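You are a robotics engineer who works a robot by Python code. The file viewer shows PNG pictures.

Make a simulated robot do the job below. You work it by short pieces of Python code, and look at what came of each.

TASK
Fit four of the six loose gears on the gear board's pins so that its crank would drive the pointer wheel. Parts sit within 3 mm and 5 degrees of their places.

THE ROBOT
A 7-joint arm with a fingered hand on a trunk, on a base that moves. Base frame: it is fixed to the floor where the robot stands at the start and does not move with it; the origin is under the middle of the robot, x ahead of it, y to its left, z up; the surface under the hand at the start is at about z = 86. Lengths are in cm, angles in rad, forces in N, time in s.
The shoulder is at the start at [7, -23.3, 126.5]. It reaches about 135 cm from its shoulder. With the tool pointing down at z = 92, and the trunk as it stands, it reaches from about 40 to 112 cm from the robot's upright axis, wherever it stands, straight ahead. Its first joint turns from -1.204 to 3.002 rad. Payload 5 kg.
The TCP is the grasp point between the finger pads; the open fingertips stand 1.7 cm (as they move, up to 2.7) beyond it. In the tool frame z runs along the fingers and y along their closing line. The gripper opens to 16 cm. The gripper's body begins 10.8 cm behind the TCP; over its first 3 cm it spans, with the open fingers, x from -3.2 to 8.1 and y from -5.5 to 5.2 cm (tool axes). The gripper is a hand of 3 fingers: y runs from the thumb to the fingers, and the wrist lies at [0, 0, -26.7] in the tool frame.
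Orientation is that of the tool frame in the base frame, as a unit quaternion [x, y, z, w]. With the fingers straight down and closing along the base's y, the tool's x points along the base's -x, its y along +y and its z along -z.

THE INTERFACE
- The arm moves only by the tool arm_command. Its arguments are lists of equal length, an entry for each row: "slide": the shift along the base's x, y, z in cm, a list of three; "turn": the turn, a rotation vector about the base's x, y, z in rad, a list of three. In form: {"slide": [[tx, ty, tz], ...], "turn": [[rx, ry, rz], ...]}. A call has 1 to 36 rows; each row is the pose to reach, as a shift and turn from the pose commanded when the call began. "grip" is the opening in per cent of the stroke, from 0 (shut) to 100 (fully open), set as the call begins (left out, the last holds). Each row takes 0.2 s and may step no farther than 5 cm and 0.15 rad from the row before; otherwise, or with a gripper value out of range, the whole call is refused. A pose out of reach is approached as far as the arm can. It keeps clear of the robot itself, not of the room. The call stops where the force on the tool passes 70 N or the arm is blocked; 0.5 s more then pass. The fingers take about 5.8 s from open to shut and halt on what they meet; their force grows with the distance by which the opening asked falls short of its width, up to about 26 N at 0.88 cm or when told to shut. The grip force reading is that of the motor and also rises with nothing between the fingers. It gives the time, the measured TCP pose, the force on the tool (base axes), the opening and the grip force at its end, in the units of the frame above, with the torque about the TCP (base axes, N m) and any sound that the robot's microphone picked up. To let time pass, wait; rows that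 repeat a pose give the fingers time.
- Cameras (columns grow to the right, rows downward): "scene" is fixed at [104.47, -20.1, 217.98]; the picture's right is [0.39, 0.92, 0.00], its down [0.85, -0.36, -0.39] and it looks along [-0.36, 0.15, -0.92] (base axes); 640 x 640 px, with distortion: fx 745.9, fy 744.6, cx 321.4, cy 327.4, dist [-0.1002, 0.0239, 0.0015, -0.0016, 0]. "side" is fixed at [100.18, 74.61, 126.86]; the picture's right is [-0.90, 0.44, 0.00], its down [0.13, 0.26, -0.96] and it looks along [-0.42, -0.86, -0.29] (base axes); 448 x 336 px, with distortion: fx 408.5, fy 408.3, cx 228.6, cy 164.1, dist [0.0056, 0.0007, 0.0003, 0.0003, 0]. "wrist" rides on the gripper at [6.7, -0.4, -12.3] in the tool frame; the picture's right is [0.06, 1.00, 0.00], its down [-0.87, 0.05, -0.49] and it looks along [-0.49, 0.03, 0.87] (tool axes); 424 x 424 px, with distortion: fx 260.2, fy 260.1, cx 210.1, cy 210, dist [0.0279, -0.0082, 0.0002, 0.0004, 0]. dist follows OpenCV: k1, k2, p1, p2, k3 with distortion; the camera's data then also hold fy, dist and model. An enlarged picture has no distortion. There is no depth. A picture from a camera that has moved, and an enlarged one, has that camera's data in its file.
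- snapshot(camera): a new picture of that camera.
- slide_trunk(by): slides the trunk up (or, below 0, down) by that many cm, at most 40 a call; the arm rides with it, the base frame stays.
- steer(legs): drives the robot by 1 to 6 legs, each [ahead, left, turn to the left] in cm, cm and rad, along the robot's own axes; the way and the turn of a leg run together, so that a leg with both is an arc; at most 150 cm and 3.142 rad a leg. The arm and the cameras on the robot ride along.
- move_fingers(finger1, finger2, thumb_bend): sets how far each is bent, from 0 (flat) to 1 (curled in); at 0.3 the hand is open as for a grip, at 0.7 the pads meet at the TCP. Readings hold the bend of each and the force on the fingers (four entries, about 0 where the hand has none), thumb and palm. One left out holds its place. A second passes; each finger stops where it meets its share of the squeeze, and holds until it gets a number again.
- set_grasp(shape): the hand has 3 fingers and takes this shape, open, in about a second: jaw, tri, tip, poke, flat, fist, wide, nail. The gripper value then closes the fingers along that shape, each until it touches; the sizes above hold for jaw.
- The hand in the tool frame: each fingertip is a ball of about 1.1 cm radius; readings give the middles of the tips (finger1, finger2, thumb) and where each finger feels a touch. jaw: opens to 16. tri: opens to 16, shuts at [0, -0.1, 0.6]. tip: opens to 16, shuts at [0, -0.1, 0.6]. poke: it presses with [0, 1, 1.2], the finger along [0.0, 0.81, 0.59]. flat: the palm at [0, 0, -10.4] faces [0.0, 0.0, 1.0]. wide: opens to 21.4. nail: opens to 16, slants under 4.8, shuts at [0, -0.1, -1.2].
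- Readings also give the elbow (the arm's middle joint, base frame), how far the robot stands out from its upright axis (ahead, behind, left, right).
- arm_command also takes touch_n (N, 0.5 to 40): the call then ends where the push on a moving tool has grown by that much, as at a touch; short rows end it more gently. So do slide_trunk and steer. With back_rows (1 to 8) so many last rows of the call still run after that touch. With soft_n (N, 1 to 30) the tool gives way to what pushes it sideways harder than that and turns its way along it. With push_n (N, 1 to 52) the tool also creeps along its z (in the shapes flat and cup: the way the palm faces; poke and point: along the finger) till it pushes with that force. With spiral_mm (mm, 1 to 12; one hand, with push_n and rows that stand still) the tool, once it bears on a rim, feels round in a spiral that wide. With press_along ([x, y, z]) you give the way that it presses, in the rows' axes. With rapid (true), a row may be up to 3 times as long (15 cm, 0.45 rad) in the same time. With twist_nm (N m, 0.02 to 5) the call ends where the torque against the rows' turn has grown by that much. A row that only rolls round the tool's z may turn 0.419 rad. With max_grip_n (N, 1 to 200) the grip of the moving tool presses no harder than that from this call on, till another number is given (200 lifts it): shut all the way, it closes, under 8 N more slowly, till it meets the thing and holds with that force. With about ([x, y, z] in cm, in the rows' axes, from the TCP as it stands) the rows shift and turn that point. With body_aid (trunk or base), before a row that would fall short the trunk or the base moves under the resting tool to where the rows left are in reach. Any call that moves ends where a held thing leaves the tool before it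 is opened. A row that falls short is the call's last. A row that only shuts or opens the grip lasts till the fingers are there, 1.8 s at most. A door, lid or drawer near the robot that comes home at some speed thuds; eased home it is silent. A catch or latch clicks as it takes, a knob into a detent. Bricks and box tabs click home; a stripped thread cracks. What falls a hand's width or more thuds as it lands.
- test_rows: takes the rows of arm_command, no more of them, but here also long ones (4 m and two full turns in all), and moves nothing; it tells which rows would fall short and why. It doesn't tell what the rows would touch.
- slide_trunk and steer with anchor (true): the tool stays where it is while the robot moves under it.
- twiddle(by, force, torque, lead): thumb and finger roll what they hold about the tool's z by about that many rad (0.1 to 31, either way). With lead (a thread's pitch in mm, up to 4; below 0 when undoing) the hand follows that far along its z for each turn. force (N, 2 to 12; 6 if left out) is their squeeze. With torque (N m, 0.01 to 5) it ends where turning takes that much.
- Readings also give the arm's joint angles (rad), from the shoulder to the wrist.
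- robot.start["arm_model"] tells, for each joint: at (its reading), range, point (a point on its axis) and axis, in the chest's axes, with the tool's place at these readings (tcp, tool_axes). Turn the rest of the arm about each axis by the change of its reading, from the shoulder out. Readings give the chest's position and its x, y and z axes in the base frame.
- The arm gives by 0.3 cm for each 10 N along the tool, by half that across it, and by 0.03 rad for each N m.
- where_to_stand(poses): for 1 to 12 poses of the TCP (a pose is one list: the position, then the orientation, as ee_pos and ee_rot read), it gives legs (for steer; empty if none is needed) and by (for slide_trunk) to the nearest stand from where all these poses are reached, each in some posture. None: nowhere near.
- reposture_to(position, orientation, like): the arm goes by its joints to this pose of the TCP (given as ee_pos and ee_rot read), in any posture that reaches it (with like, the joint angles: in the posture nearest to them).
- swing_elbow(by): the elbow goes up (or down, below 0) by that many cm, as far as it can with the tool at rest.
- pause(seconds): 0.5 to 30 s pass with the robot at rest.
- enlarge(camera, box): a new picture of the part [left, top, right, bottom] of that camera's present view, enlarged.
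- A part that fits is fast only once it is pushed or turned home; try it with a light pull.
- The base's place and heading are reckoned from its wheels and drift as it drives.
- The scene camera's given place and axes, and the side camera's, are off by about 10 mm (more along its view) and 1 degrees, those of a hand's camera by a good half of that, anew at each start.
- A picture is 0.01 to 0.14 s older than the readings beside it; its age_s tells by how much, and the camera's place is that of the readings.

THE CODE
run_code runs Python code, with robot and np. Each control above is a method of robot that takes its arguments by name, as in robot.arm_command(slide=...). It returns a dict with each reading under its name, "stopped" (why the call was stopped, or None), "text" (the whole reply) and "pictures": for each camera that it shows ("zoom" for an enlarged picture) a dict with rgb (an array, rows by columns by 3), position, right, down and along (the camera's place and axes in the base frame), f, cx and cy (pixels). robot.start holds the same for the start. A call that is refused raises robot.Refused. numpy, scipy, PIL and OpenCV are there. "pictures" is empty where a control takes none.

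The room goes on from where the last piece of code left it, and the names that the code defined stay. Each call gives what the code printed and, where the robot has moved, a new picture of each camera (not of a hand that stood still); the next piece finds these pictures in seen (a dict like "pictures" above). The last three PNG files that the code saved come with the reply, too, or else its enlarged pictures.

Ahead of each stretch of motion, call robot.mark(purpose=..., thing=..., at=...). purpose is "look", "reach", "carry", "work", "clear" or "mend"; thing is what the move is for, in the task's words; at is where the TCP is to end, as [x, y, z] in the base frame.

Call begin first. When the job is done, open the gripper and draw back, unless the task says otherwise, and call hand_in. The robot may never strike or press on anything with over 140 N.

Request:
begin()

```text
The code runs in /workdir/runs/start0.
time_s: 0.0
ee_pos: [67.15, 17.4, 110.92]
ee_rot: [0.0, 1.0, 0.001, -0.001]
ft_force: [-0.4, 0.7, -0.3]
torque: [0.04, 0.03, 0.0]
gripper_width: 15.95
gripper_force: 0.1
shape: jaw
bend: [0.3, 0.3, 0.3]
finger forces: [0.0, 0.0, 0.0, 0.0, 0.0, 0.0]
fingertips: [[1.56, 8.98, 0.69], [-1.49, 9.05, 0.67], [-0.05, -9.18, 0.52]]
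joint angles: [1.995, 0.093, -1.672, 1.686, -1.461, 0.408, 1.593]
elbow: [58.28, -24.92, 149.26]
trunk travel left (down, up): [-65.5, 28.5]
robot x, y, heading: [0.19, -0.03, -0.001]
stands out: [72.2, 28.0, 28.0, 32.4]
chest position: [0.62, -0.18, 126.4]
chest axes: [[1.0, 0.0, -0.0048], [0.0, 1.0, 0.0013], [0.0048, -0.0013, 1.0]]
at 0 s; pictures: scene, wrist, side
```

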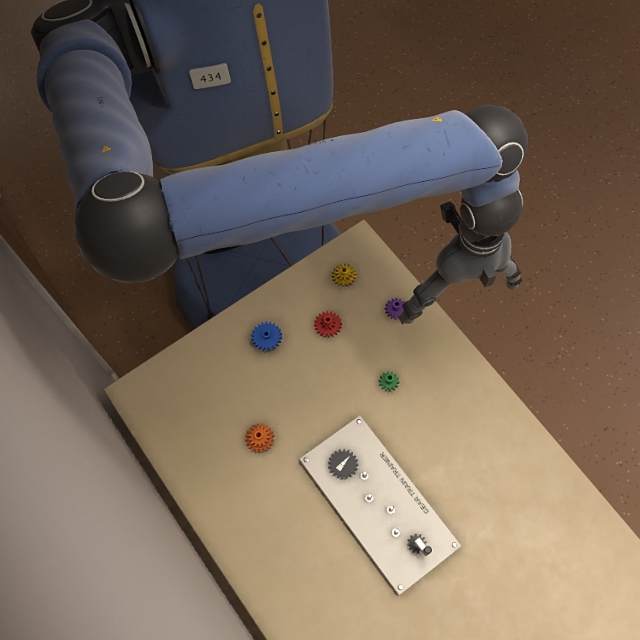

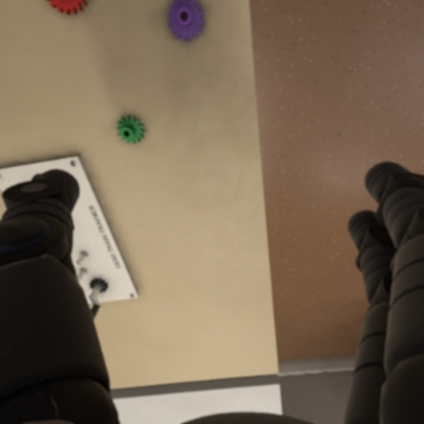

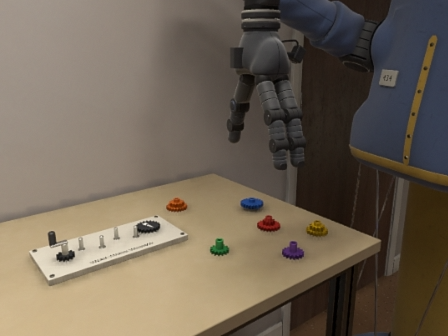

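```python
from PIL import Image
import cv2, json
print(robot.start.keys())
print(robot.start['arm_model'])
z1=robot.enlarge(camera='scene',box=[310,430,450,570])
p=z1['pictures']['zoom']
print({k:(v if k!='rgb' else v.shape) for k,v in p.items()})
z2=robot.enlarge(camera='side',box=[25,195,195,290])
z3=robot.enlarge(camera='side',box=[155,175,345,275])
print(z1['text'])
```

```text
dict_keys(['stopped', 'text', 'time_s', 'ee_pos', 'ee_rot', 'ft_force', 'torque', 'gripper_width', 'gripper_force', 'shape', 'bend', 'finger forces', 'fingertips', 'joint angles', 'elbow', 'trunk travel left (down, up)', 'robot x, y, heading', 'stands out', 'chest position', 'chest axes', 'pictures', 'arm_model'])
{'at': [1.99474, 0.09233, -1.67185, 1.68529, -1.46102, 0.40858, 1.59401], 'range': [[-1.15192, 2.96706], [-0.40143, 2.56563], [-2.56563, 2.56563], [0.03491, 2.51327], [-1.46608, 1.46608], [-2.00713, 2.00713], [-3.00197, 3.00197]], 'point': [[6.4, -14.36, 0.1], [6.4, -23.15, 0.12], [21.65, -24.7, 7.09], [57.73, -24.57, 23.16], [62.07, 17.7, 20.37], [65.89, 17.77, 11.76], [65.94, 17.76, 6.26]], 'axis': [[0.0, -1.0, 0.0013], [0.4157, -0.0012, -0.9095], [0.9056, -0.0917, 0.4141], [-0.4051, 0.1017, 0.9086], [0.914, 0.022, 0.4051], [-0.0233, 0.9997, -0.0018], [0.0086, -0.0016, -1.0]], 'slides': [False, False, False, False, False, False, False], 'tcp': [66.12, 17.73, -14.92], 'tool_axes': [[-1.0, -0.0001, -0.0086], [-0.0001, 1.0, -0.0016], [0.0086, -0.0016, -1.0]]}
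{'position': array([104.47, -20.1 , 217.98]), 'right': array([0.3891, 0.9212, 0.    ]), 'down': array([ 0.8494, -0.3587, -0.387 ]), 'along': array([-0.3565,  0.1506, -0.9221]), 'f': 3333.7, 'cx': 53.8, 'cy': -460.0, 'age_s': 0.041, 'rgb': (640, 640, 3)}
4.47 times; it has an f, cx and cy of its own
at 0 s; pictures: 002_zoom.png, 003_zoom.png, 004_zoom.png
```

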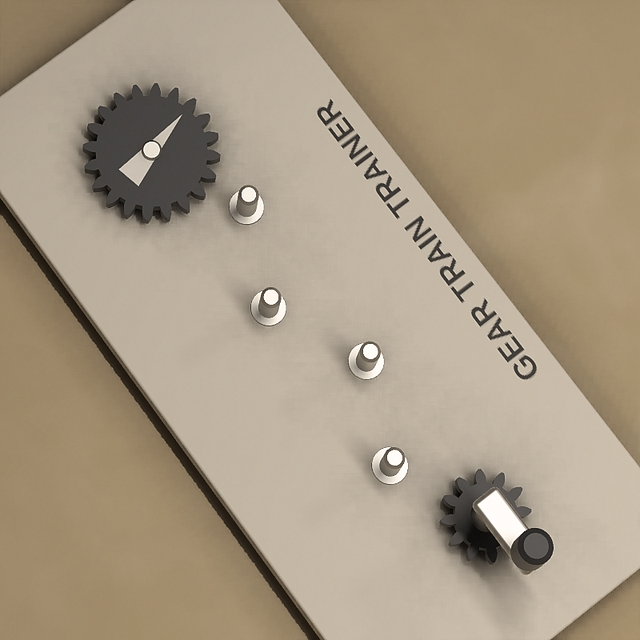

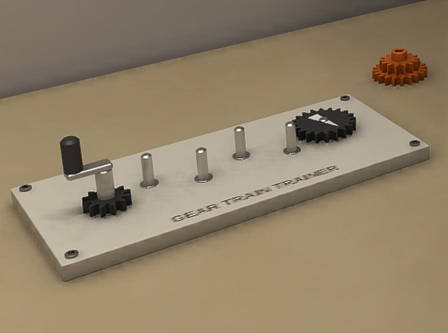

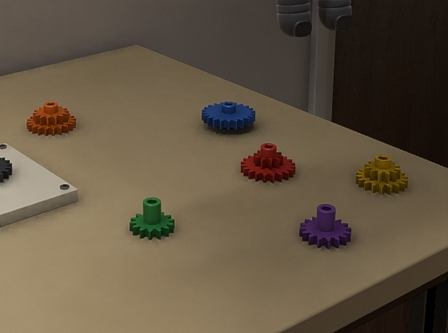

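```python
Z={}
gs={'yellow':(344,274),'purple':(394,308),'red':(328,323),'blue':(266,336),'green':(389,381),'orange':(259,437)}
gside={'yellow':(317,228),'purple':(293,250),'red':(269,223),'blue':(252,204),'green':(219,247),'orange':(177,204)}
for k,(u,v) in gs.items():
    Z[k]=robot.enlarge(camera='scene',box=[u-25,v-25,u+25,v+25])['pictures']['zoom']
    u,v=gside[k]
    Z[k+'_s']=robot.enlarge(camera='side',box=[u-20,v-15,u+20,v+15])['pictures']['zoom']
    print(Z[k]['rgb'].shape,Z[k+'_s']['rgb'].shape,Z[k]['f'],Z[k+'_s']['f'])
ks=list(gs)
im=np.vstack([np.hstack([Z[k]['rgb'] for k in ks[:3]]),np.hstack([Z[k]['rgb'] for k in ks[3:]])])
Image.fromarray(im).save('top.png')
im=np.vstack([np.hstack([Z[k+'_s']['rgb'] for k in ks[:3]]),np.hstack([Z[k+'_s']['rgb'] for k in ks[3:]])])
Image.fromarray(im).save('sides.png')
```

```text
(640, 640, 3) (333, 448, 3) 9499.6 4529.8
(640, 640, 3) (333, 448, 3) 9499.6 4529.8
(640, 640, 3) (333, 448, 3) 9532.2 4529.8
(640, 640, 3) (333, 448, 3) 9515.8 4529.8
(640, 640, 3) (333, 448, 3) 9499.6 4542.3
(640, 640, 3) (333, 448, 3) 9451.1 4529.8
at 0 s; pictures: top.png, sides.png
```

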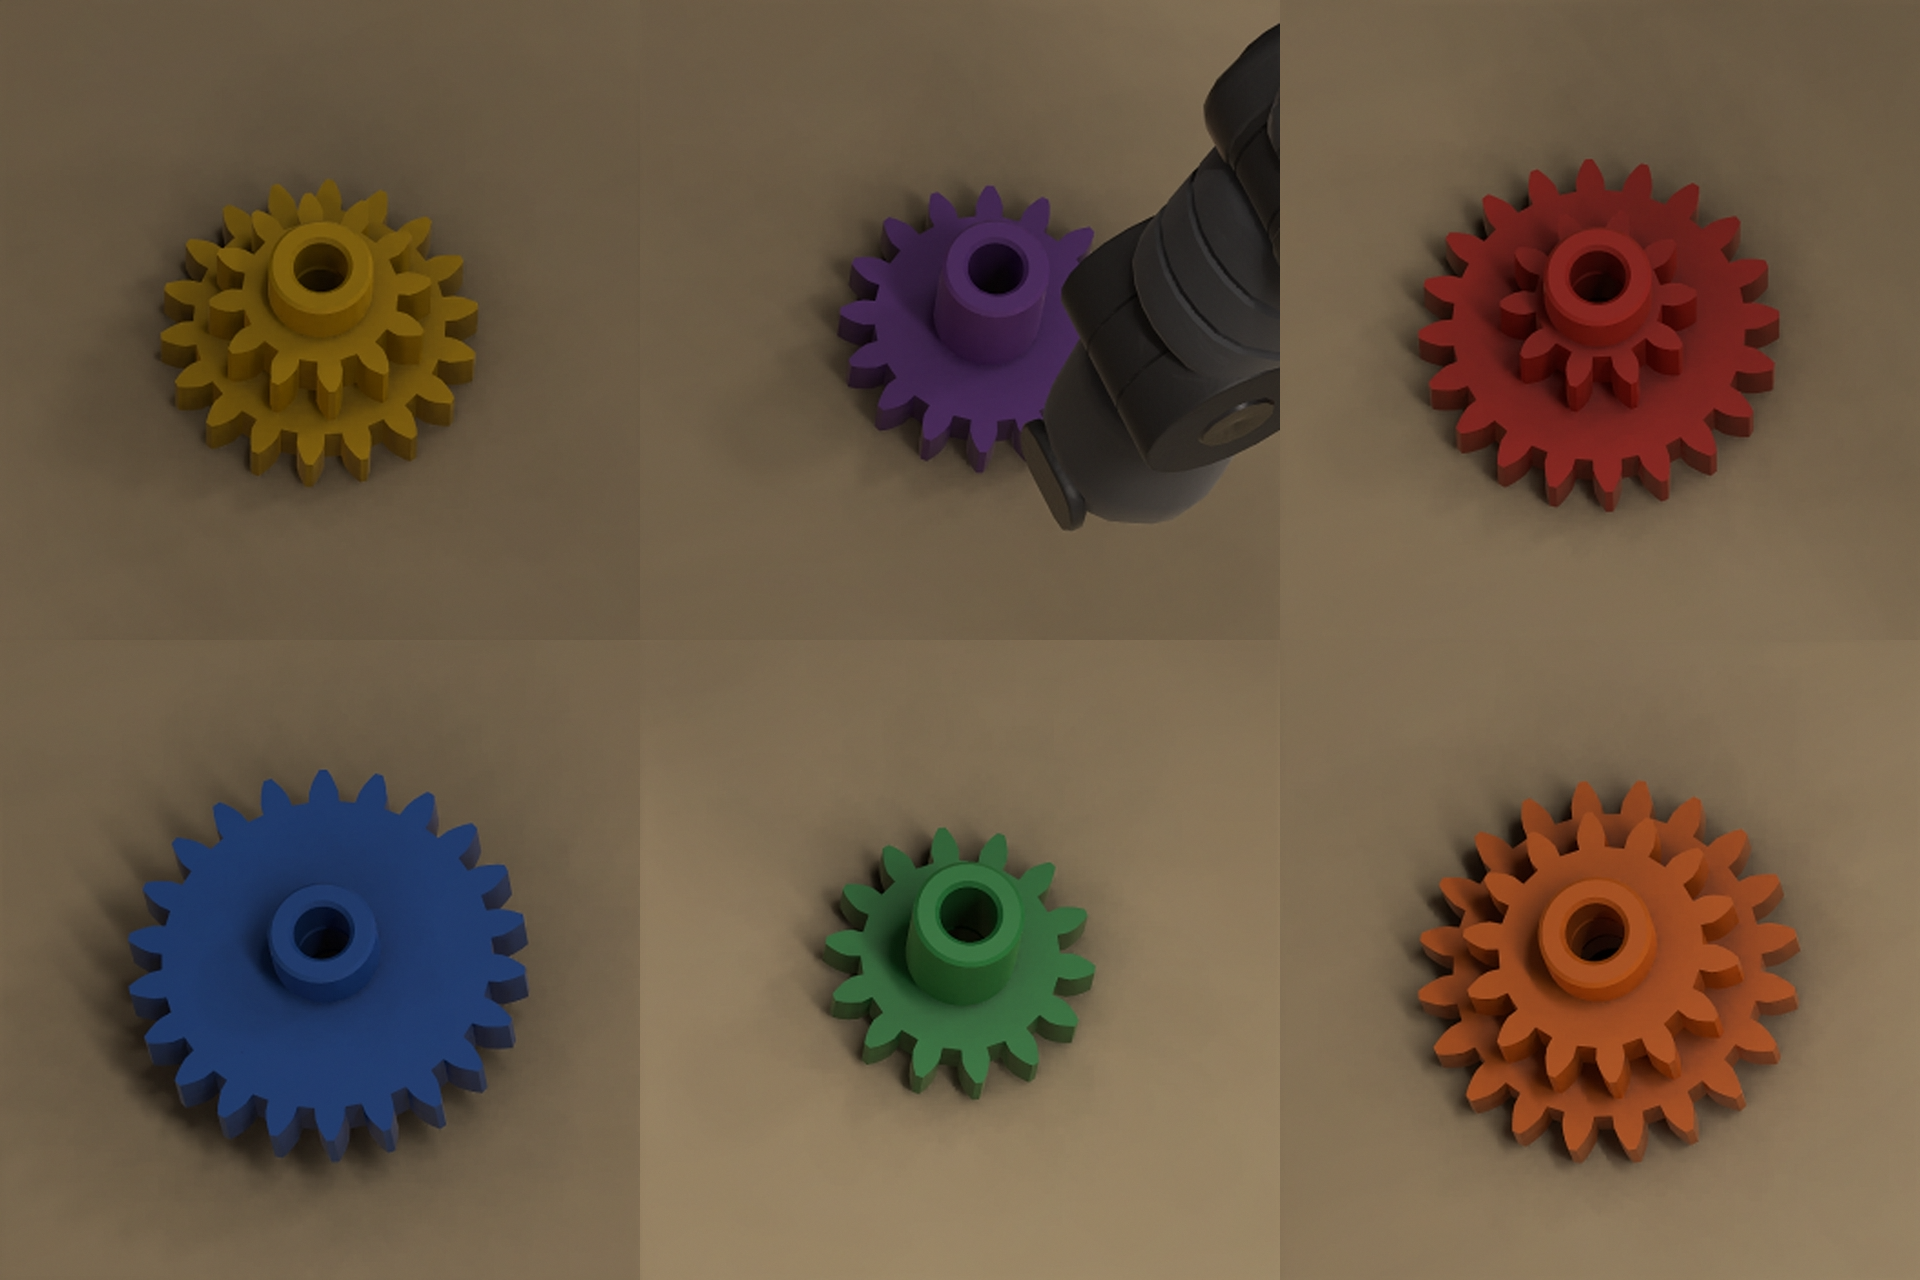

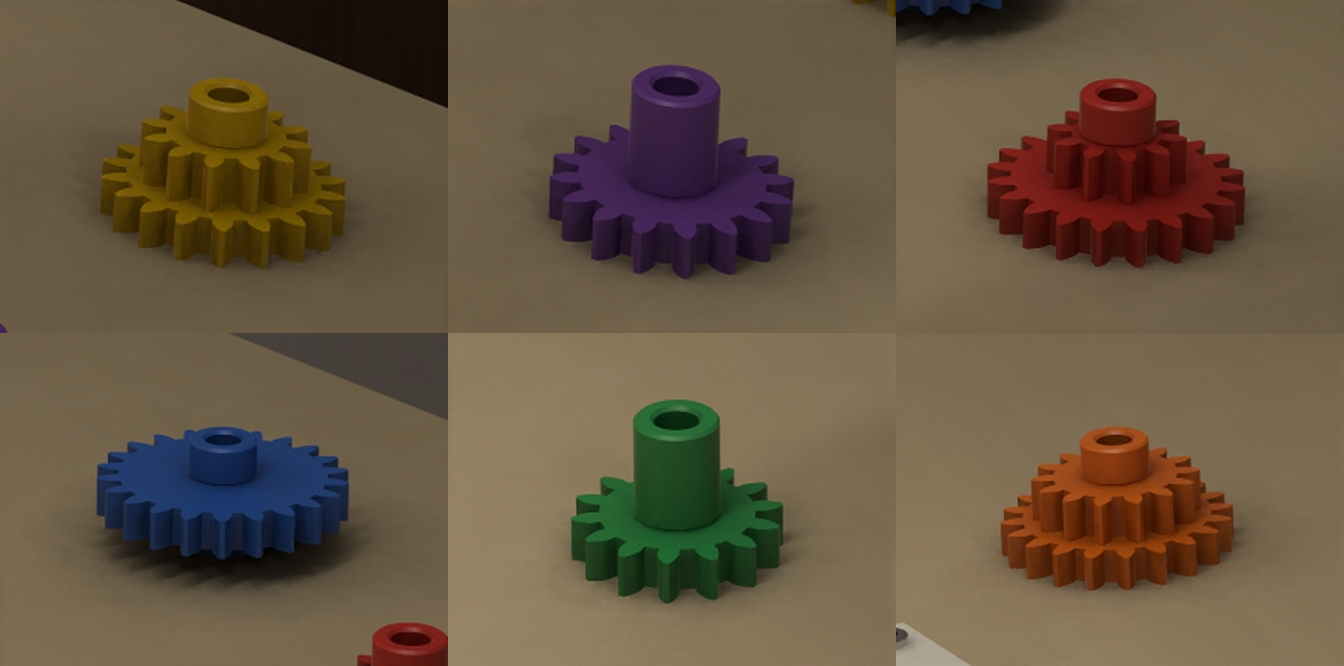

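```python
Z['b1']=robot.enlarge(camera='scene',box=[320,440,390,510])['pictures']['zoom']
Z['b2']=robot.enlarge(camera='scene',box=[372,495,442,565])['pictures']['zoom']
Z['b1s']=robot.enlarge(camera='side',box=[108,207,168,252])['pictures']['zoom']
Z['b2s']=robot.enlarge(camera='side',box=[44,223,108,271])['pictures']['zoom']
Image.fromarray(np.hstack([Z['b1']['rgb'],Z['b2']['rgb']])).save('top.png')
im=np.hstack([Z['b1s']['rgb'],Z['b2s']['rgb']])
Image.fromarray(im).resize((im.shape[1]*2,im.shape[0]*2),Image.LANCZOS).save('sides.png')
im=(np.clip(Z['blue_s']['rgb']/255.,0,1)**0.5*255).astype(np.uint8)
Image.fromarray(im).resize((im.shape[1]*2,im.shape[0]*2),Image.LANCZOS).save('blue.png')
```

```text
at 0 s; pictures: top.png, sides.png, blue.png
```

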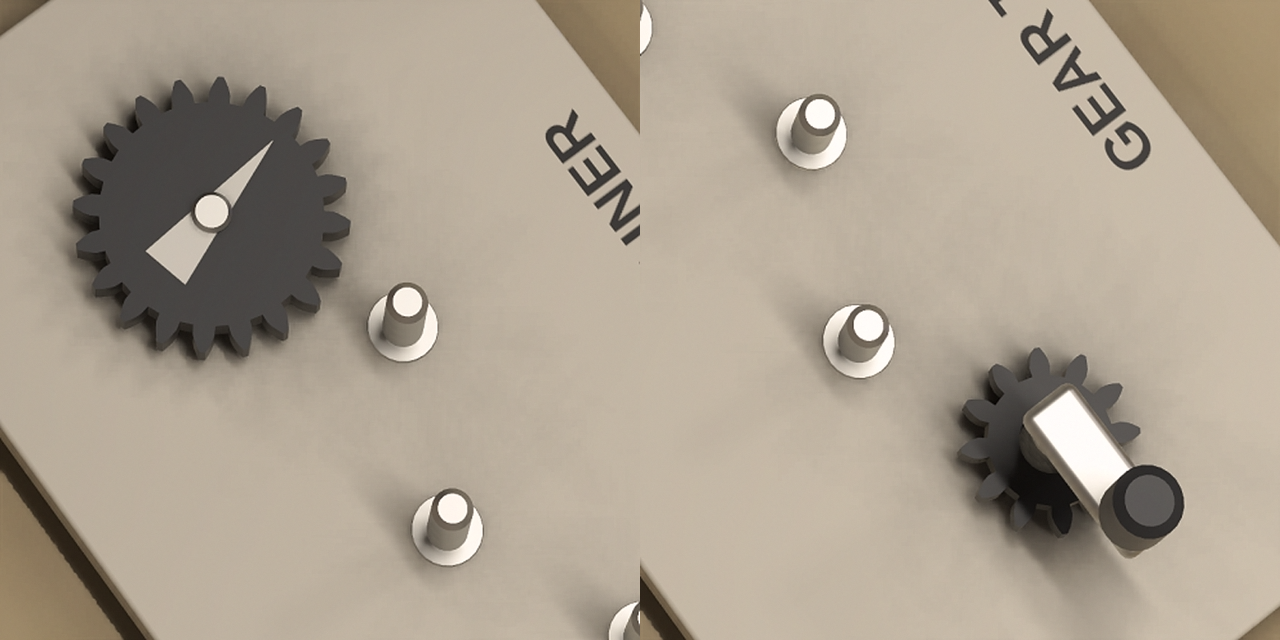

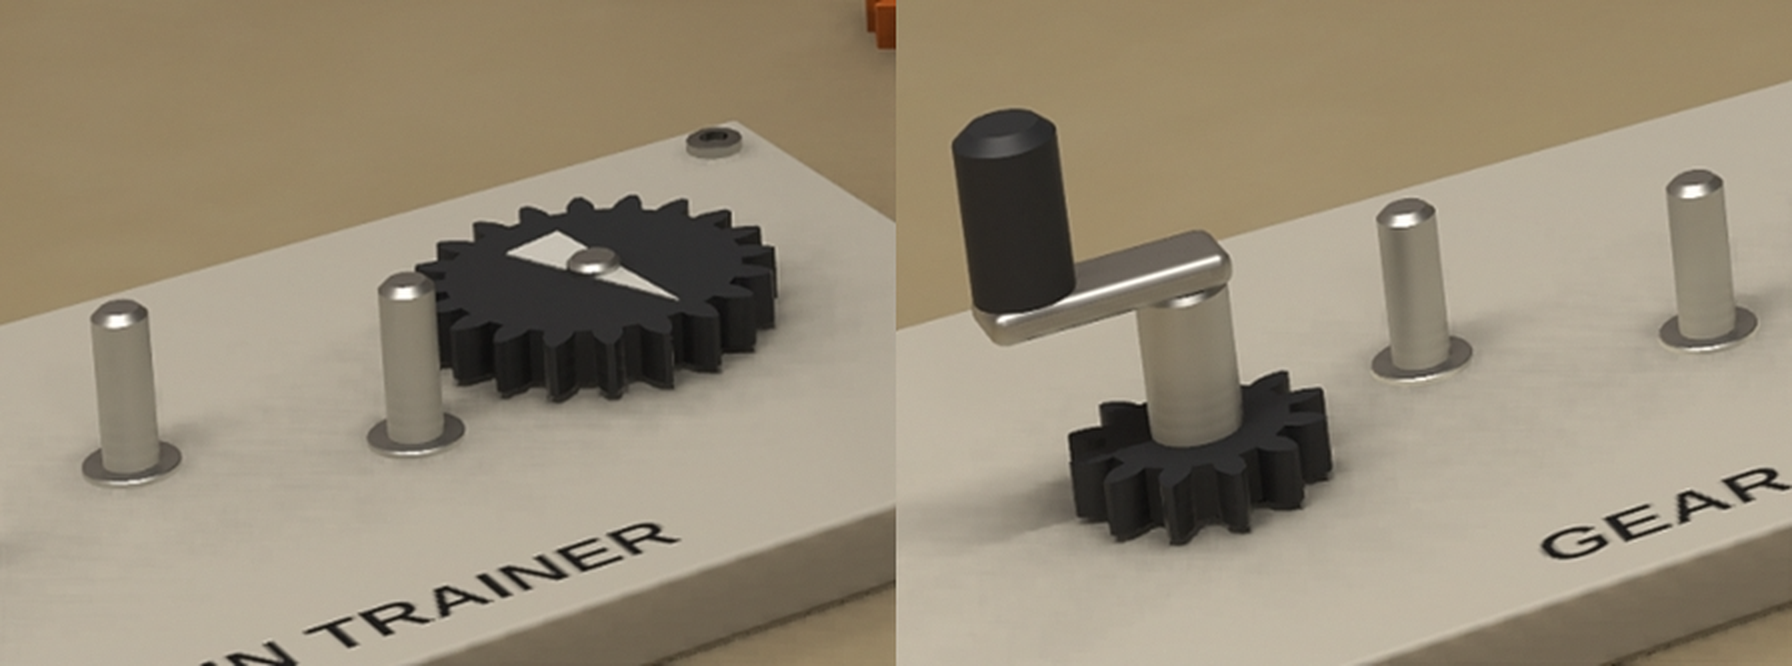

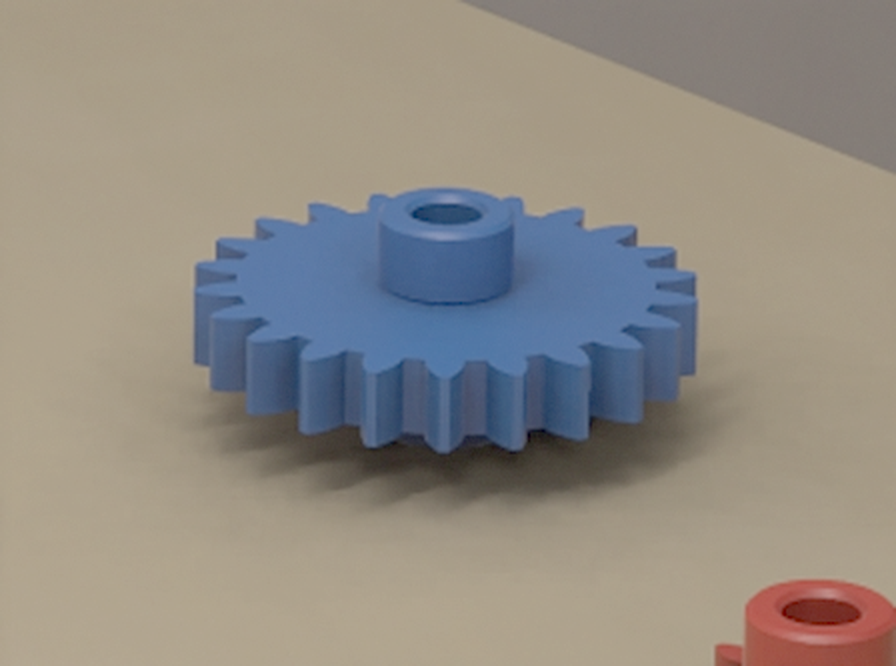

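```python
def ray(p,u,v):
    if 'dist' in p and p['dist'] is not None:
        K=np.array([[p['f'],0,p['cx']],[0,p.get('fy',p['f']),p['cy']],[0,0,1.]])
        x,y=cv2.undistortPoints(np.array([[[u,v]]],float),K,np.array(p['dist'],float))[0,0]
    else:
        x,y=(u-p['cx'])/p['f'],(v-p['cy'])/p['f']
    d=x*np.array(p['right'])+y*np.array(p['down'])+np.array(p['along'])
    return np.array(p['position'],float),d/np.linalg.norm(d)
def onz(p,u,v,z):
    o,d=ray(p,u,v); return o+d*(z-o[2])/d[2]
def proj(p,X):
    X=np.atleast_2d(X)-np.array(p['position'])
    x=X@np.array(p['right']);y=X@np.array(p['down']);z=X@np.array(p['along'])
    x=x/z;y=y/z
    if 'dist' in p and p['dist'] is not None:
        k1,k2,p1,p2,k3=p['dist'];r2=x*x+y*y;s=1+k1*r2+k2*r2*r2+k3*r2**3
        x,y=x*s+2*p1*x*y+p2*(r2+2*x*x),y*s+p1*(r2+2*y*y)+2*p2*x*y
    return np.c_[p['cx']+p['f']*x,p['cy']+p.get('fy',p['f'])*y]
def tri(rs):
    A=np.zeros((3,3));b=np.zeros(3)
    for o,d in rs:
        M=np.eye(3)-np.outer(d,d);A+=M;b+=M@o
    X=np.linalg.solve(A,b)
    return X,[float(np.linalg.norm(np.cross(X-o,d))) for o,d in rs]
np.set_printoptions(precision=3,suppress=True,linewidth=150)
top={'yellow':(323,266),'purple':(997-640,267),'red':(1599-1280,275),'blue':(323,932-640),'green':(969-640,913-640),'orange':(1596-1280,931-640)}
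sd={'yellow':(228,94),'purple':(676-448,86),'red':(1117-896,94),'blue':(224,439-333),'green':(677-448,419-333),'orange':(1114-896,439-333)}
for k in ks:
    print(k,*tri([ray(Z[k],*top[k]),ray(Z[k+'_s'],*sd[k])]), onz(Z[k],*top[k],89))
pts={'ptr':('b1',(211.5,213),'b1s',(593/2,258/2)),
'P4t':('b1',(407,301),'b1s',(405/2,280/2)),'P4b':('b1',(403,327),'b1s',(416/2,432/2)),
'P3t':('b1',(452.5,508),'b1s',(120/2,308/2)),'P3b':('b1',(447.5,530),'b1s',(132/2,461/2)),
'P2t':('b2',(819.5-640,113),'b2s',((1695-896)/2,178/2)),'P2b':('b2',(811.5-640,133),'b2s',((1708-896)/2,327/2)),
'P1t':('b2',(868-640,325),'b2s',((1406-896)/2,207/2)),'P1b':('b2',(859-640,341),'b2s',((1422-896)/2,357/2))}
for k,(a,ua,b,ub) in pts.items():
    print(k,*tri([ray(Z[a],*ua),ray(Z[b],*ub)]))
zb=87.3
B=[onz(Z['b2'],1049-640,440,zb+0.9)]+[onz(Z[pts[k][0]],*pts[k][1],zb) for k in ['P1b','P2b','P3b','P4b']]+[onz(Z['b1'],211.5,214,zb+0.9)]
B=np.array(B);print(B)
d=np.linalg.norm(np.diff(B[:,:2],axis=0),axis=1);print(d,d/0.125)
```

```text
yellow [46.106  9.303 89.244] [0.8454238007046977, 0.8454238007046835] [45.139  9.775 89.   ]
purple [56.724 15.588 89.441] [0.8516217497031838, 0.8516217497031777] [55.707 16.103 89.   ]
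red [54.432  2.399 89.199] [0.753239659783426, 0.75323965978344] [53.589  2.733 89.   ]
blue [52.419 -9.258 88.973] [0.6288286698871386, 0.6288286698871375] [51.786 -9.042 89.   ]
green [69.406  8.297 89.436] [0.6847478589047108, 0.6847478589047119] [68.596  8.607 89.   ]
orange [ 69.775 -17.412  88.959] [0.4676369815994251, 0.4676369815994356] [ 69.311 -17.317  89.   ]
ptr [80.299 -5.635 88.969] [0.4482161195764559, 0.44821611957646745]
P4t [83.574 -3.037 90.403] [0.458101509331663, 0.4581015093316588]
P4b [83.598 -2.999 88.079] [0.44168907250216183, 0.4416890725021704]
P3t [87.399 -3.824 90.405] [0.3933681024802672, 0.3933681024803245]
P3b [87.424 -3.786 88.094] [0.3925393065801118, 0.39253930658012665]
P2t [90.679 -1.218 90.493] [0.3769235117039526, 0.37692351170391303]
P2b [90.707 -1.177 88.186] [0.37759659751748886, 0.37759659751750096]
P1t [94.512 -2.017 90.501] [0.31683293543982327, 0.3168329354397985]
P1b [94.53  -1.974 88.201] [0.3189893378594524, 0.3189893378594298]
[[97.258  0.578 88.2  ]
 [94.139 -1.835 87.3  ]
 [90.231 -1.019 87.3  ]
 [86.922 -3.646 87.3  ]
 [83.026 -2.835 87.3  ]
 [79.718 -5.484 88.2  ]]
[3.943 3.992 4.225 3.98  4.238] [31.547 31.937 33.798 31.844 33.902]
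at 0 s; pictures: none, as the robot has not moved
```

```python
Z['f_s']=robot.enlarge(camera='side',box=[215,95,325,177])['pictures']['zoom']
Z['f_c']=robot.enlarge(camera='scene',box=[392,220,532,360])['pictures']['zoom']
Z['w_green']=robot.enlarge(camera='wrist',box=[101,99,161,159])['pictures']['zoom']
Z['w_purple']=robot.enlarge(camera='wrist',box=[156,0,216,60])['pictures']['zoom']
Z['w_b']=robot.enlarge(camera='wrist',box=[70,240,145,315])['pictures']['zoom']
Z['w_b2']=robot.enlarge(camera='wrist',box=[0,140,100,240])['pictures']['zoom']
Z['w_f']=robot.enlarge(camera='wrist',box=[324,150,424,250])['pictures']['zoom']
Z['w_red']=robot.enlarge(camera='wrist',box=[38,0,98,60])['pictures']['zoom']
def gam(a,g=0.6): return (np.clip(a/255.,0,1)**g*255).astype(np.uint8)
def sv(a,n,s=1): Image.fromarray(a).resize((int(a.shape[1]*s),int(a.shape[0]*s)),Image.LANCZOS).save(n)
sv(gam(Z['f_s']['rgb']),'a.png',2);sv(gam(Z['f_c']['rgb']),'b.png',1.5)
sv(gam(np.vstack([np.hstack([Z[k]['rgb'] for k in ['w_green','w_purple','w_b']]),np.hstack([Z[k]['rgb'] for k in ['w_b2','w_f','w_red']])]),0.8),'c.png',1)
print({k:(v if k!='rgb' else v.shape) for k,v in robot.start['pictures']['wrist'].items()})
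print({k:(v if k!='rgb' else v.shape) for k,v in Z['w_green'].items()})
print(robot.start['ee_pos'],robot.start['ee_rot'])
```

```text
{'position': array([ 60.57,  17.05, 123.1 ]), 'right': array([-0.062,  0.998, -0.   ]), 'down': array([0.87 , 0.054, 0.49 ]), 'along': array([ 0.489,  0.03 , -0.872]), 'f': 260.2, 'cx': 210.1, 'cy': 210.0, 'fy': 260.1, 'dist': array([ 0.028, -0.008,  0.   ,  0.   ,  0.   ]), 'model': 'radial', 'age_s': 0.022, 'rgb': (424, 424, 3)}
{'position': array([ 60.57,  17.05, 123.1 ]), 'right': array([-0.062,  0.998, -0.   ]), 'down': array([0.87 , 0.054, 0.49 ]), 'along': array([ 0.489,  0.03 , -0.872]), 'f': 1845.8, 'cx': 770.3, 'cy': 783.7, 'age_s': 0.022, 'rgb': (424, 424, 3)}
[67.15, 17.4, 110.92] [0.0, 1.0, 0.001, -0.001]
at 0 s; pictures: a.png, b.png, c.png
```

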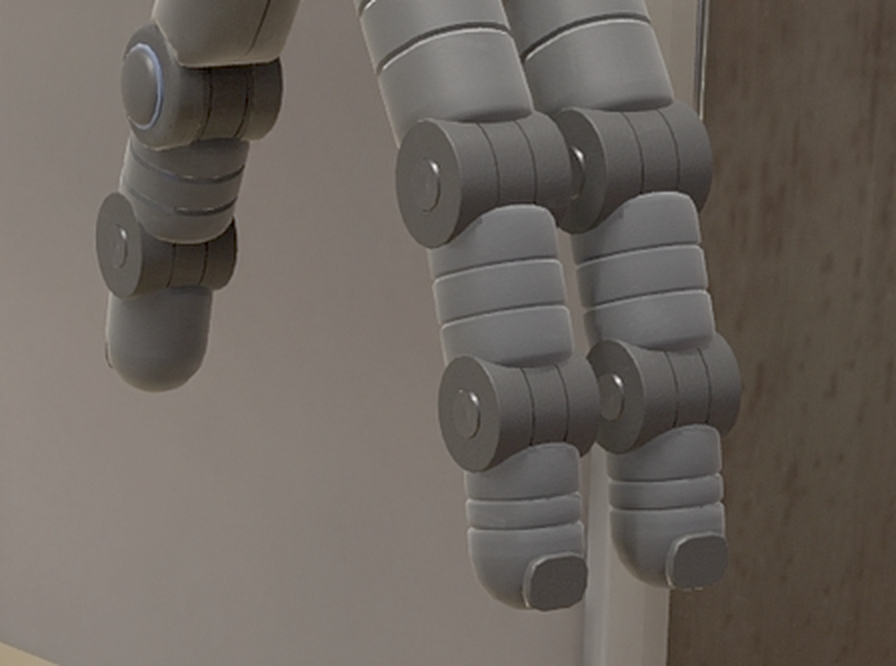

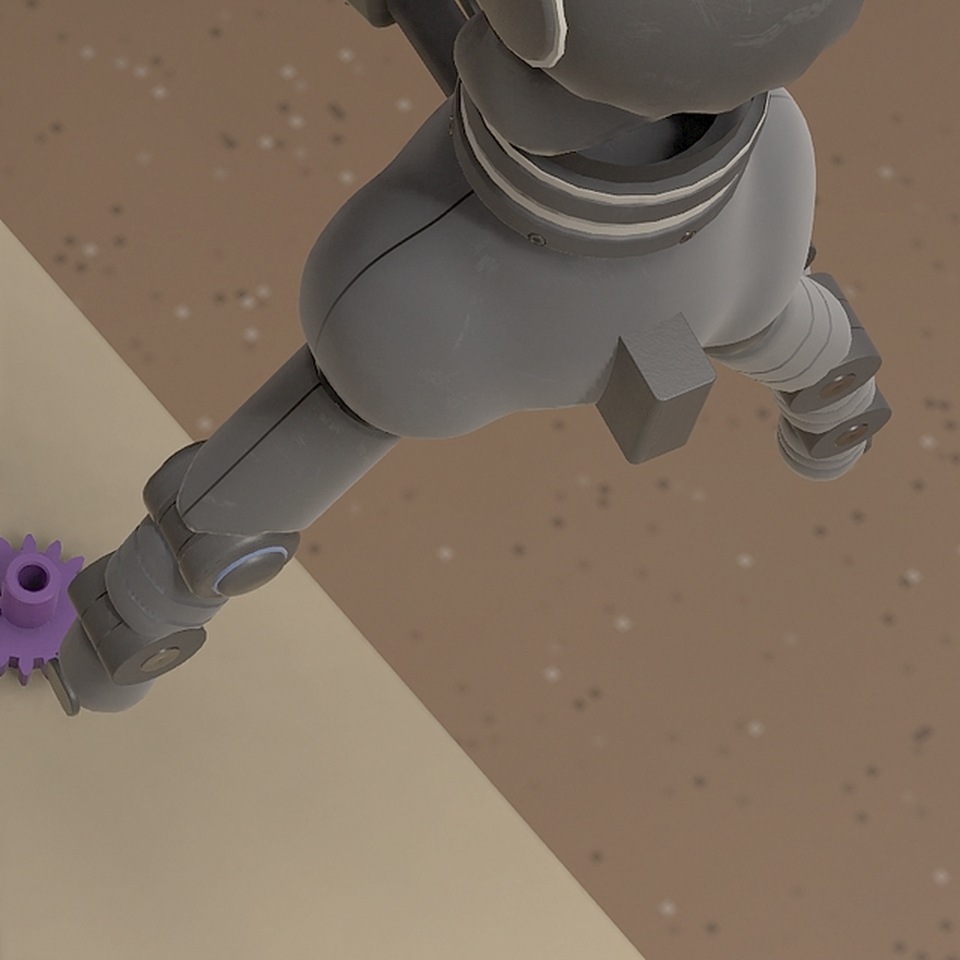

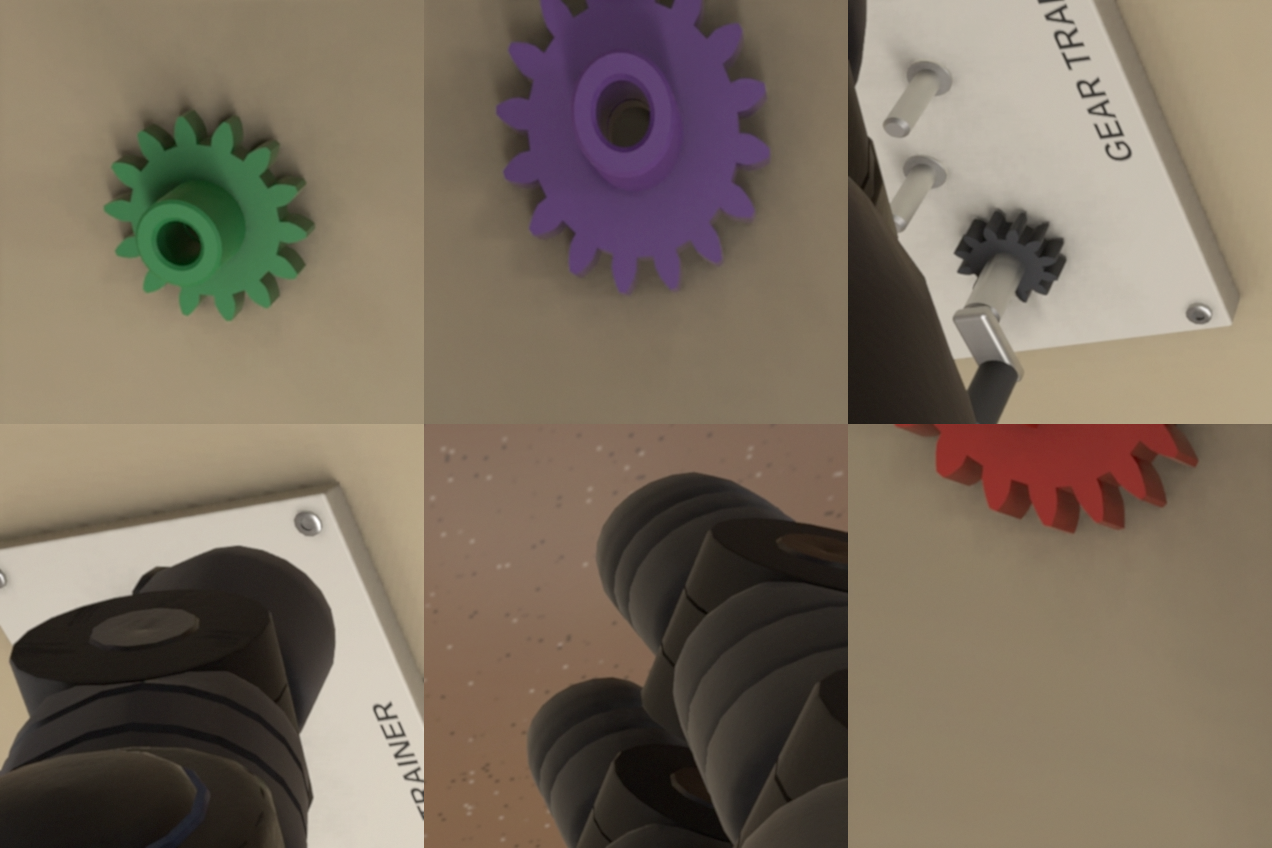

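```python
from scipy.spatial.transform import Rotation as Rot
from scipy.optimize import least_squares
S0=robot.start['pictures']
def zoomat(cam,X,half_cm,base=None):
    p=base if base is not None else S0[cam]
    u,v=proj(p,X)[0]; dist=(np.array(X)-p['position'])@p['along']
    h=half_cm*p['f']/dist; H,W=p['rgb'].shape[:2]
    hv=h*H/W
    u=np.clip(u,h,W-h);v=np.clip(v,hv,H-hv)
    return robot.enlarge(camera=cam,box=[int(round(u-h)),int(round(v-hv)),int(round(u+h)),int(round(v+hv))])['pictures']['zoom']
scr={'sA':((359,421),(182,234)),'sB':((305,460),(157,214)),'sC':((455,545),(52,268)),'sD':((400,588),(35,251))}
ims=[];ims2=[]
for k,(a,b) in scr.items():
    Z[k]=robot.enlarge(camera='scene',box=[a[0]-20,a[1]-20,a[0]+20,a[1]+20])['pictures']['zoom']
    Z[k+'_s']=robot.enlarge(camera='side',box=[b[0]-20,b[1]-15,b[0]+20,b[1]+15])['pictures']['zoom']
    ims.append(cv2.resize(Z[k]['rgb'],(448,448),interpolation=cv2.INTER_AREA));ims2.append(Z[k+'_s']['rgb'])
sv(np.vstack([np.hstack(ims),np.hstack(ims2)]),'a.png')
R0=Rot.from_quat(robot.start['ee_rot']).as_matrix();T0=np.array(robot.start['ee_pos'])
tips=np.array(robot.start['fingertips'])@R0.T+T0
print(tips)
for k in ['f_s','f_c','w_f','w_b2']: print(k,proj(Z[k],tips),Z[k]['f']/((tips-Z[k]['position'])@Z[k]['along']))
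```

```text
[[ 65.589  26.381 110.251]
 [ 68.639  26.451 110.265]
 [ 67.199   8.221 110.382]]
f_s [[332.697 253.412]
 [263.214 263.628]
 [ 73.37  157.084]] [27.264 27.877 21.884]
f_c [[454.35  267.603]
 [496.625 337.605]
 [ 14.805 485.842]] [27.886 28.141 28.705]
w_f [[  238.475   140.957]
 [  161.001   343.585]
 [-1205.696   180.045]] [79.612 71.96  78.89 ]
w_b2 [[1603.258  183.239]
 [1525.84   385.721]
 [ 160.128  222.298]] [79.554 71.908 78.834]
at 0 s; pictures: a.png
```

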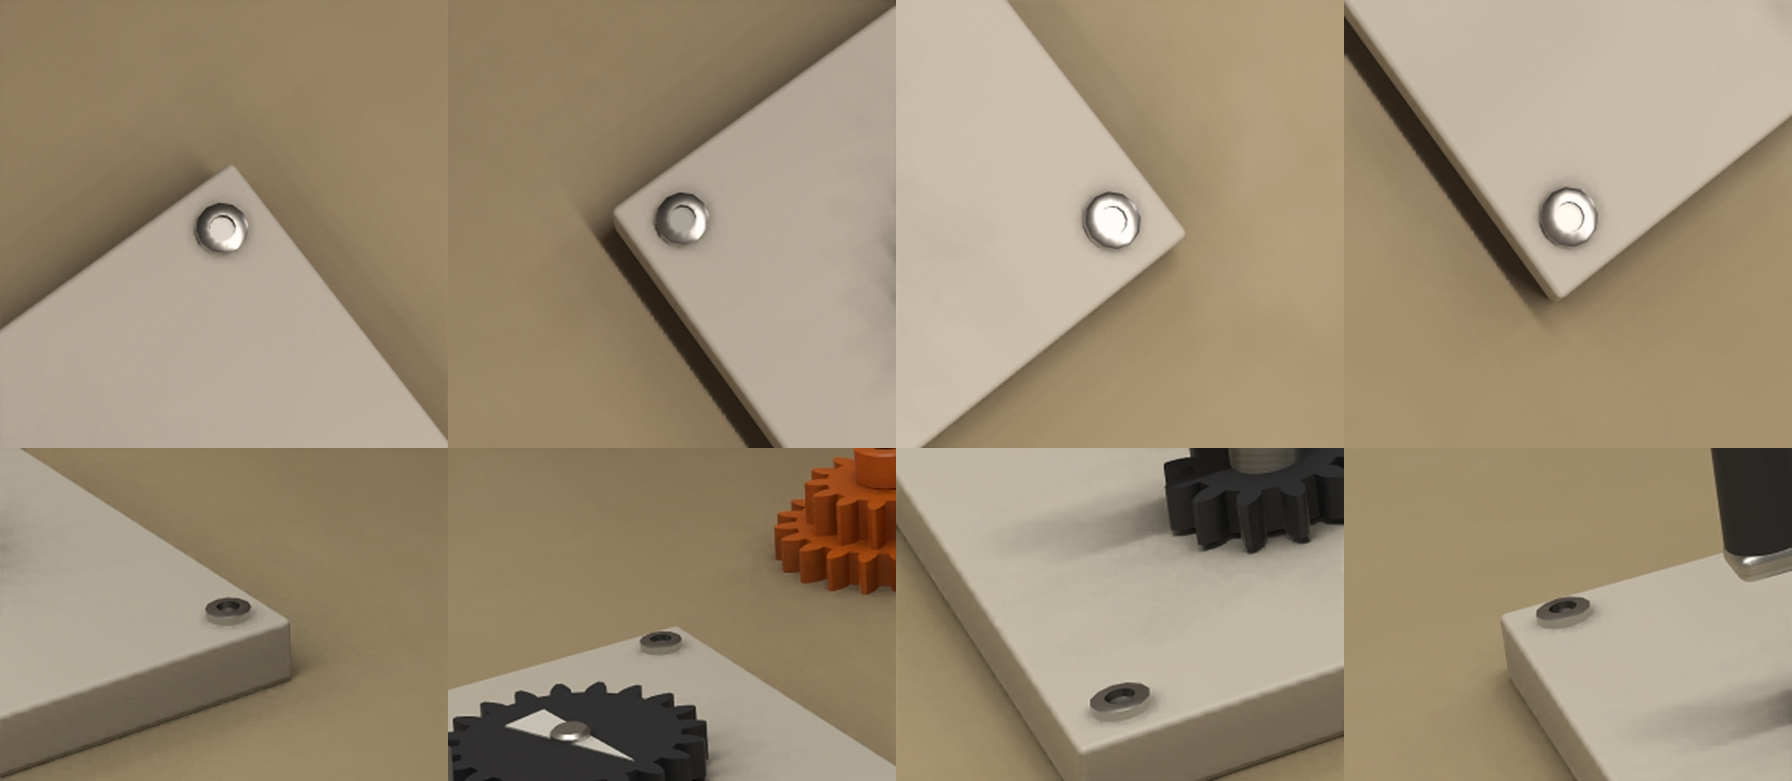

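```python
# observations: (camera, picture, point name or known xyz, (u,v), sigma cm)
OBS=[]
for k in ks:
    OBS+= [('scene',Z[k],k,top[k],0.02),('side',Z[k+'_s'],k,sd[k],0.02)]
for k,(a,ua,b,ub) in pts.items():
    OBS+= [('scene',Z[a],k,ua,0.02),('side',Z[b],k,ub,0.025)]
s=640/448
for k,a,b in [('sA',(222,227),(228,606-448)),('sB',(682-448,217),(661-448,638-448)),('sC',(1113-896,219),(1120-896,695-448)),('sD',(1570-1344,216),(1562-1344,607-448))]:
    OBS+=[('scene',Z[k],k,(a[0]*s,a[1]*s),0.02),('side',Z[k+'_s'],k,b,0.025)]
OBS+=[('wrist',Z['w_green'],'green',(179,243),0.03),('wrist',Z['w_purple'],'purple',(623-424,112),0.03),
('wrist',Z['w_b'],'sC',(1199-848,315),0.06),('wrist',Z['w_b'],'P2t',(896-848,128),0.06),('wrist',Z['w_b'],'P2b',(929-848,79),0.08),('wrist',Z['w_b2'],'sA',(307,524-424),0.06)]
OBS+=[('side',Z['f_s'],tips[0],(334,265),0.12),('side',Z['f_s'],tips[1],(263.5,276),0.12),('side',Z['f_s'],tips[2],(79,170.5),0.12),
('scene',Z['purple'],tips[2],(500,428),0.12),('scene',Z['f_c'],tips[1],(546.7,291),0.12),
('wrist',Z['w_f'],tips[0],(269,133),0.15),('wrist',Z['w_f'],tips[1],(189,329),0.15),('wrist',Z['w_b2'],tips[2],(233,212),0.15)]
def corr(p,c):
    q=dict(p);M=np.array([p['right'],p['down'],p['along']]).T
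    U,_,V=np.linalg.svd(M);M=U@V
    q['position']=np.array(p['position'])+M@c[:3]
    M2=M@Rot.from_rotvec(c[3:]).as_matrix()
    q['right'],q['down'],q['along']=M2.T
    return q
names=ks+['ptr','P1','P2','P3','P4','sA','sB','sC','sD']
def unpack(x):
    C={'scene':x[:6],'side':x[6:12],'wrist':x[12:18]}
    zg,zt,zb,zs,zp=x[18:23];P={}
    for i,n in enumerate(names):
        xy=x[23+2*i:25+2*i]
        if n in ks:P[n]=np.r_[xy,zg]
        elif n=='ptr':P[n]=np.r_[xy,zp]
        elif n[0]=='s':P[n]=np.r_[xy,zs]
        else:P[n+'t']=np.r_[xy,zt];P[n+'b']=np.r_[xy,zb]
    return C,P
def res(x):
    C,P=unpack(x);r=[]
    for cam,p,n,uv,sg in OBS:
        q=corr(p,C[cam]);X=P[n] if isinstance(n,str) else n
        r+=list((proj(q,X)[0]-uv)*((X-q['position'])@q['along'])/q['f']/sg)
    for cam,k in [('scene',1),('side',1),('wrist',0.6)]:
        r+=list(C[cam]/(k*np.array([.7,.7,1.4,.012,.012,.012])))
    return np.array(r)
x0=np.r_[np.zeros(18),89,89.8,87.4,87.4,88.3,np.tile([70,0],len(names))]
sol=least_squares(res,x0);xb=sol.x
C,P=unpack(xb);print(C);print(P);print(sol.fun.round(1));print(np.sqrt(np.diag(np.linalg.inv(sol.jac.T@sol.jac))))
```

```text
{'scene': array([-0.159,  0.527, -1.238, -0.007, -0.016,  0.009]), 'side': array([ 0.424,  0.185, -0.212,  0.01 , -0.008, -0.002]), 'wrist': array([-0.52 ,  0.162, -0.468,  0.   , -0.007,  0.001])}
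{'yellow': array([45.65 ,  6.974, 88.636]), 'purple': array([56.34 , 13.288, 88.636]), 'red': array([54.094, -0.107, 88.636]), 'blue': array([ 52.125, -11.927,  88.636]), 'green': array([69.234,  5.761, 88.636]), 'orange': array([ 69.765, -20.318,  88.636]), 'ptr': array([80.407, -8.469, 88.343]), 'P1t': array([94.914, -4.868, 89.748]), 'P1b': array([94.914, -4.868, 87.342]), 'P2t': array([90.993, -4.04 , 89.748]), 'P2b': array([90.993, -4.04 , 87.342]), 'P3t': array([87.655, -6.659, 89.748]), 'P3b': array([87.655, -6.659, 87.342]), 'P4t': array([83.743, -5.837, 89.748]), 'P4b': array([83.743, -5.837, 87.342]), 'sA': array([74.308, -2.686, 87.459]), 'sB': array([ 76.964, -14.18 ,  87.459]), 'sC': array([100.805,   3.473,  87.459]), 'sD': array([103.484,  -8.017,  87.459])}
[-0.3  0.1  0.1  0.6  0.1 -0.1 -0.1 -0.4 -0.1  0.7  0.7  0.   0.  -0.8 -0.7  0.2  0.2 -0.2 -0.1 -0.1  0.1  0.3  0.3 -0.3 -0.2 -0.6 -0.7  0.2  0.2
  0.8  0.2 -0.  -0.2 -0.7 -0.  -0.1  0.1  0.1 -0.6 -0.2 -0.1 -0.7 -0.1 -0.1  0.2  0.4 -0.4  0.1 -0.3 -0.4  0.4  0.1  0.1 -0.1 -0.5  0.1 -0.4 -0.4
 -0.1  0.3  0.2  0.2  0.2 -0.3  0.1  0.3  0.3 -0.1  0.   0.3  0.4  0.2  0.2  0.4  0.5 -0.1 -0.3  0.   0.2  0.   0.1 -0.  -0.2  0.4  0.3 -0.6 -0.1
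 -0.1  0.1  0.1  0.4 -0.2 -0.3 -0.2 -0.7  0.3  0.6 -0.  -0.3 -0.2 -0.   0.1  0.   0.2 -0.2  0.8 -0.9 -0.6 -1.3  0.8  0.6  0.3 -0.2  0.8 -0.7 -0.2
 -1.2  0.4 -0.6  0.  -0.9  0.2]
[0.411 0.272 0.665 0.002 0.003 0.004 0.26  0.089 0.372 0.001 0.004 0.001 0.131 0.095 0.101 0.003 0.004 0.004 0.147 0.142 0.154 0.154 0.151 0.154
 0.129 0.096 0.091 0.13  0.14  0.169 0.198 0.083 0.107 0.161 0.237 0.138 0.181 0.185 0.187 0.166 0.176 0.157 0.182 0.142 0.172 0.111 0.149 0.147
 0.208 0.204 0.172 0.229 0.22 ]
at 0 s; pictures: none, as the robot has not moved
```

```python
from scipy.ndimage import map_coordinates, gaussian_filter
from scipy.optimize import minimize
m=0.25
TP=np.array([[-0.25,0.19],[0.0,0.165],[0.13,0.115],[0.25,0.05]])  # radial offset, half width
def outline(N,ph,tp=None,step=0.04):
    tp=TP if tp is None else tp
    r=N*m/2;pl=[]
    for i in range(N):
        a=ph+2*np.pi*i/N
        for dr,w in tp: pl.append((r+dr,a-w/(r+dr)))
        for dr,w in tp[::-1]: pl.append((r+dr,a+w/(r+dr)))
    pl=np.array(pl);return np.c_[pl[:,0]*np.cos(pl[:,1]),pl[:,0]*np.sin(pl[:,1])]
def circ(r,n=60):
    a=np.linspace(0,2*np.pi,n,endpoint=False);return np.c_[r*np.cos(a),r*np.sin(a)]
def lift(xy,c,R=np.eye(3)): return np.c_[xy,np.zeros(len(xy))]@R.T+c
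def edgescore(im,uv,d=1.5,cap=30):
    nx=np.roll(uv,-1,0);t=nx-uv;L=np.linalg.norm(t,axis=1);n=np.c_[t[:,1],-t[:,0]]/(L[:,None]+1e-9)
    s=0
    for f in (0.25,0.75):
        q=uv+t*f;a=q+n*d;b=q-n*d
        df=np.array([map_coordinates(im[...,c],[a[:,1],a[:,0]],order=1,mode='nearest')-map_coordinates(im[...,c],[b[:,1],b[:,0]],order=1,mode='nearest') for c in range(3)])
        s+=np.mean(np.tanh(np.linalg.norm(df,axis=0)/cap))
    return s/2
def smooth(p,s=1.0): return gaussian_filter(p['rgb'].astype(float),(s,s,0))
def fitgear(q,N,c,ph0=None,freez=False):
    im=smooth(q,1.5)
    phs=np.linspace(0,2*np.pi/N,30,endpoint=False) if ph0 is None else [ph0]
    best=max((edgescore(im,proj(q,lift(outline(N,ph),c+[dx,dy,0])),2),ph,dx,dy) for ph in phs for dx in(-.05,0,.05) for dy in (-.05,0,.05))
    im=smooth(q,1.0)
    f=lambda x:-edgescore(im,proj(q,lift(outline(N,x[0]),c+[x[1],x[2],x[3] if freez else 0])))
    x0=np.r_[best[1:],0] if freez else np.array(best[1:])
    s=minimize(f,x0,method='Nelder-Mead',options={'initial_simplex':np.vstack([x0,x0+np.eye(len(x0))*0.015]),'xatol':3e-4})
    return s.x[0],c+[s.x[1],s.x[2],s.x[3] if freez else 0],-s.fun
def draw(q,curves,s=1,g=0.8):
    im=cv2.resize(gam(q['rgb'],g),None,fx=s,fy=s,interpolation=cv2.INTER_CUBIC)
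    for c in curves:
        uv=(proj(q,c)+0.5)*s-0.5
        cv2.polylines(im,[np.round(uv*16).astype(np.int32)],True,(255,255,255),1,cv2.LINE_AA,4)
    return im
zt=P['green'][2]
G={}
ims=[]
for k,tiers in {'green':[(14,-1.8)],'yellow':[(18,-1.8),(12,-0.8)],'red':[(20,-1.8),(10,-0.8)],'blue':[(22,-0.8)]}.items():
    q=corr(Z[k],C['scene']);cs=[lift(circ(0.8),P[k]),lift(circ(0.45),P[k])]
    for N,dz in tiers:
        ph,c,sc=fitgear(q,N,P[k]+[0,0,dz]);G[k,N]=ph
        print(k,N,np.degrees(ph),c-P[k],sc);cs.append(lift(outline(N,ph),P[k]+[0,0,dz]))
    if k!='blue':cs.append(lift(outline(tiers[0][0],G[k,tiers[0][0]]),P[k]+[0,0,-2.6]))
    ims.append((draw(q,cs[:-1] if k!='blue' else cs)[100:540,100:540],draw(corr(Z[k+'_s'],C['side']),cs,2)))
sv(np.vstack([np.hstack([ims[0][0],ims[1][0]]),np.hstack([ims[2][0],ims[3][0]])]),'a.png',1.7)
sv(np.vstack([np.hstack([ims[0][1],ims[1][1]]),np.hstack([ims[2][1],ims[3][1]])]),'b.png')
q=corr(Z['b1'],C['scene']);ph,c,sc=fitgear(q,20,np.r_[P['ptr'][:2],88.15]);print('ptr',np.degrees(ph),c,sc);G['ptr']=ph;i1=draw(q,[lift(outline(20,ph),c)])
q=corr(Z['b2'],C['scene']);ph,c,sc=fitgear(q,12,onz(q,1049-640,441,88.15));print('crank',np.degrees(ph),c,sc);G['crank']=ph;CR=c;i2=draw(q,[lift(outline(12,ph),c)])
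sv(np.hstack([i1,i2]),'c.png')
print(np.linalg.norm(CR[:2]-P['P1t'][:2]))
```

```text
green 14 8.764475282910473 [ 0.025 -0.028 -1.8  ] 0.7192254531062073
yellow 18 12.580387033734954 [ 0.014 -0.045 -1.8  ] 0.6956420001090885
yellow 12 12.580053417452545 [ 0.01  -0.043 -0.8  ] 0.649741173585215
red 20 16.026660641475086 [ 0.011 -0.03  -1.8  ] 0.7005096297489575
red 10 34.03003436320992 [ 0.002 -0.026 -0.8  ] 0.5418104491919922
blue 22 12.321760194070071 [ 0.029 -0.033 -0.8  ] 0.7584121244738615
ptr 8.543212341336572 [80.382 -8.459 88.15 ] 0.7178663902531945
crank 13.180015151746241 [98.066 -2.392 88.15 ] 0.6632195622723849
4.008322527427953
at 0 s; pictures: a.png, b.png, c.png
```

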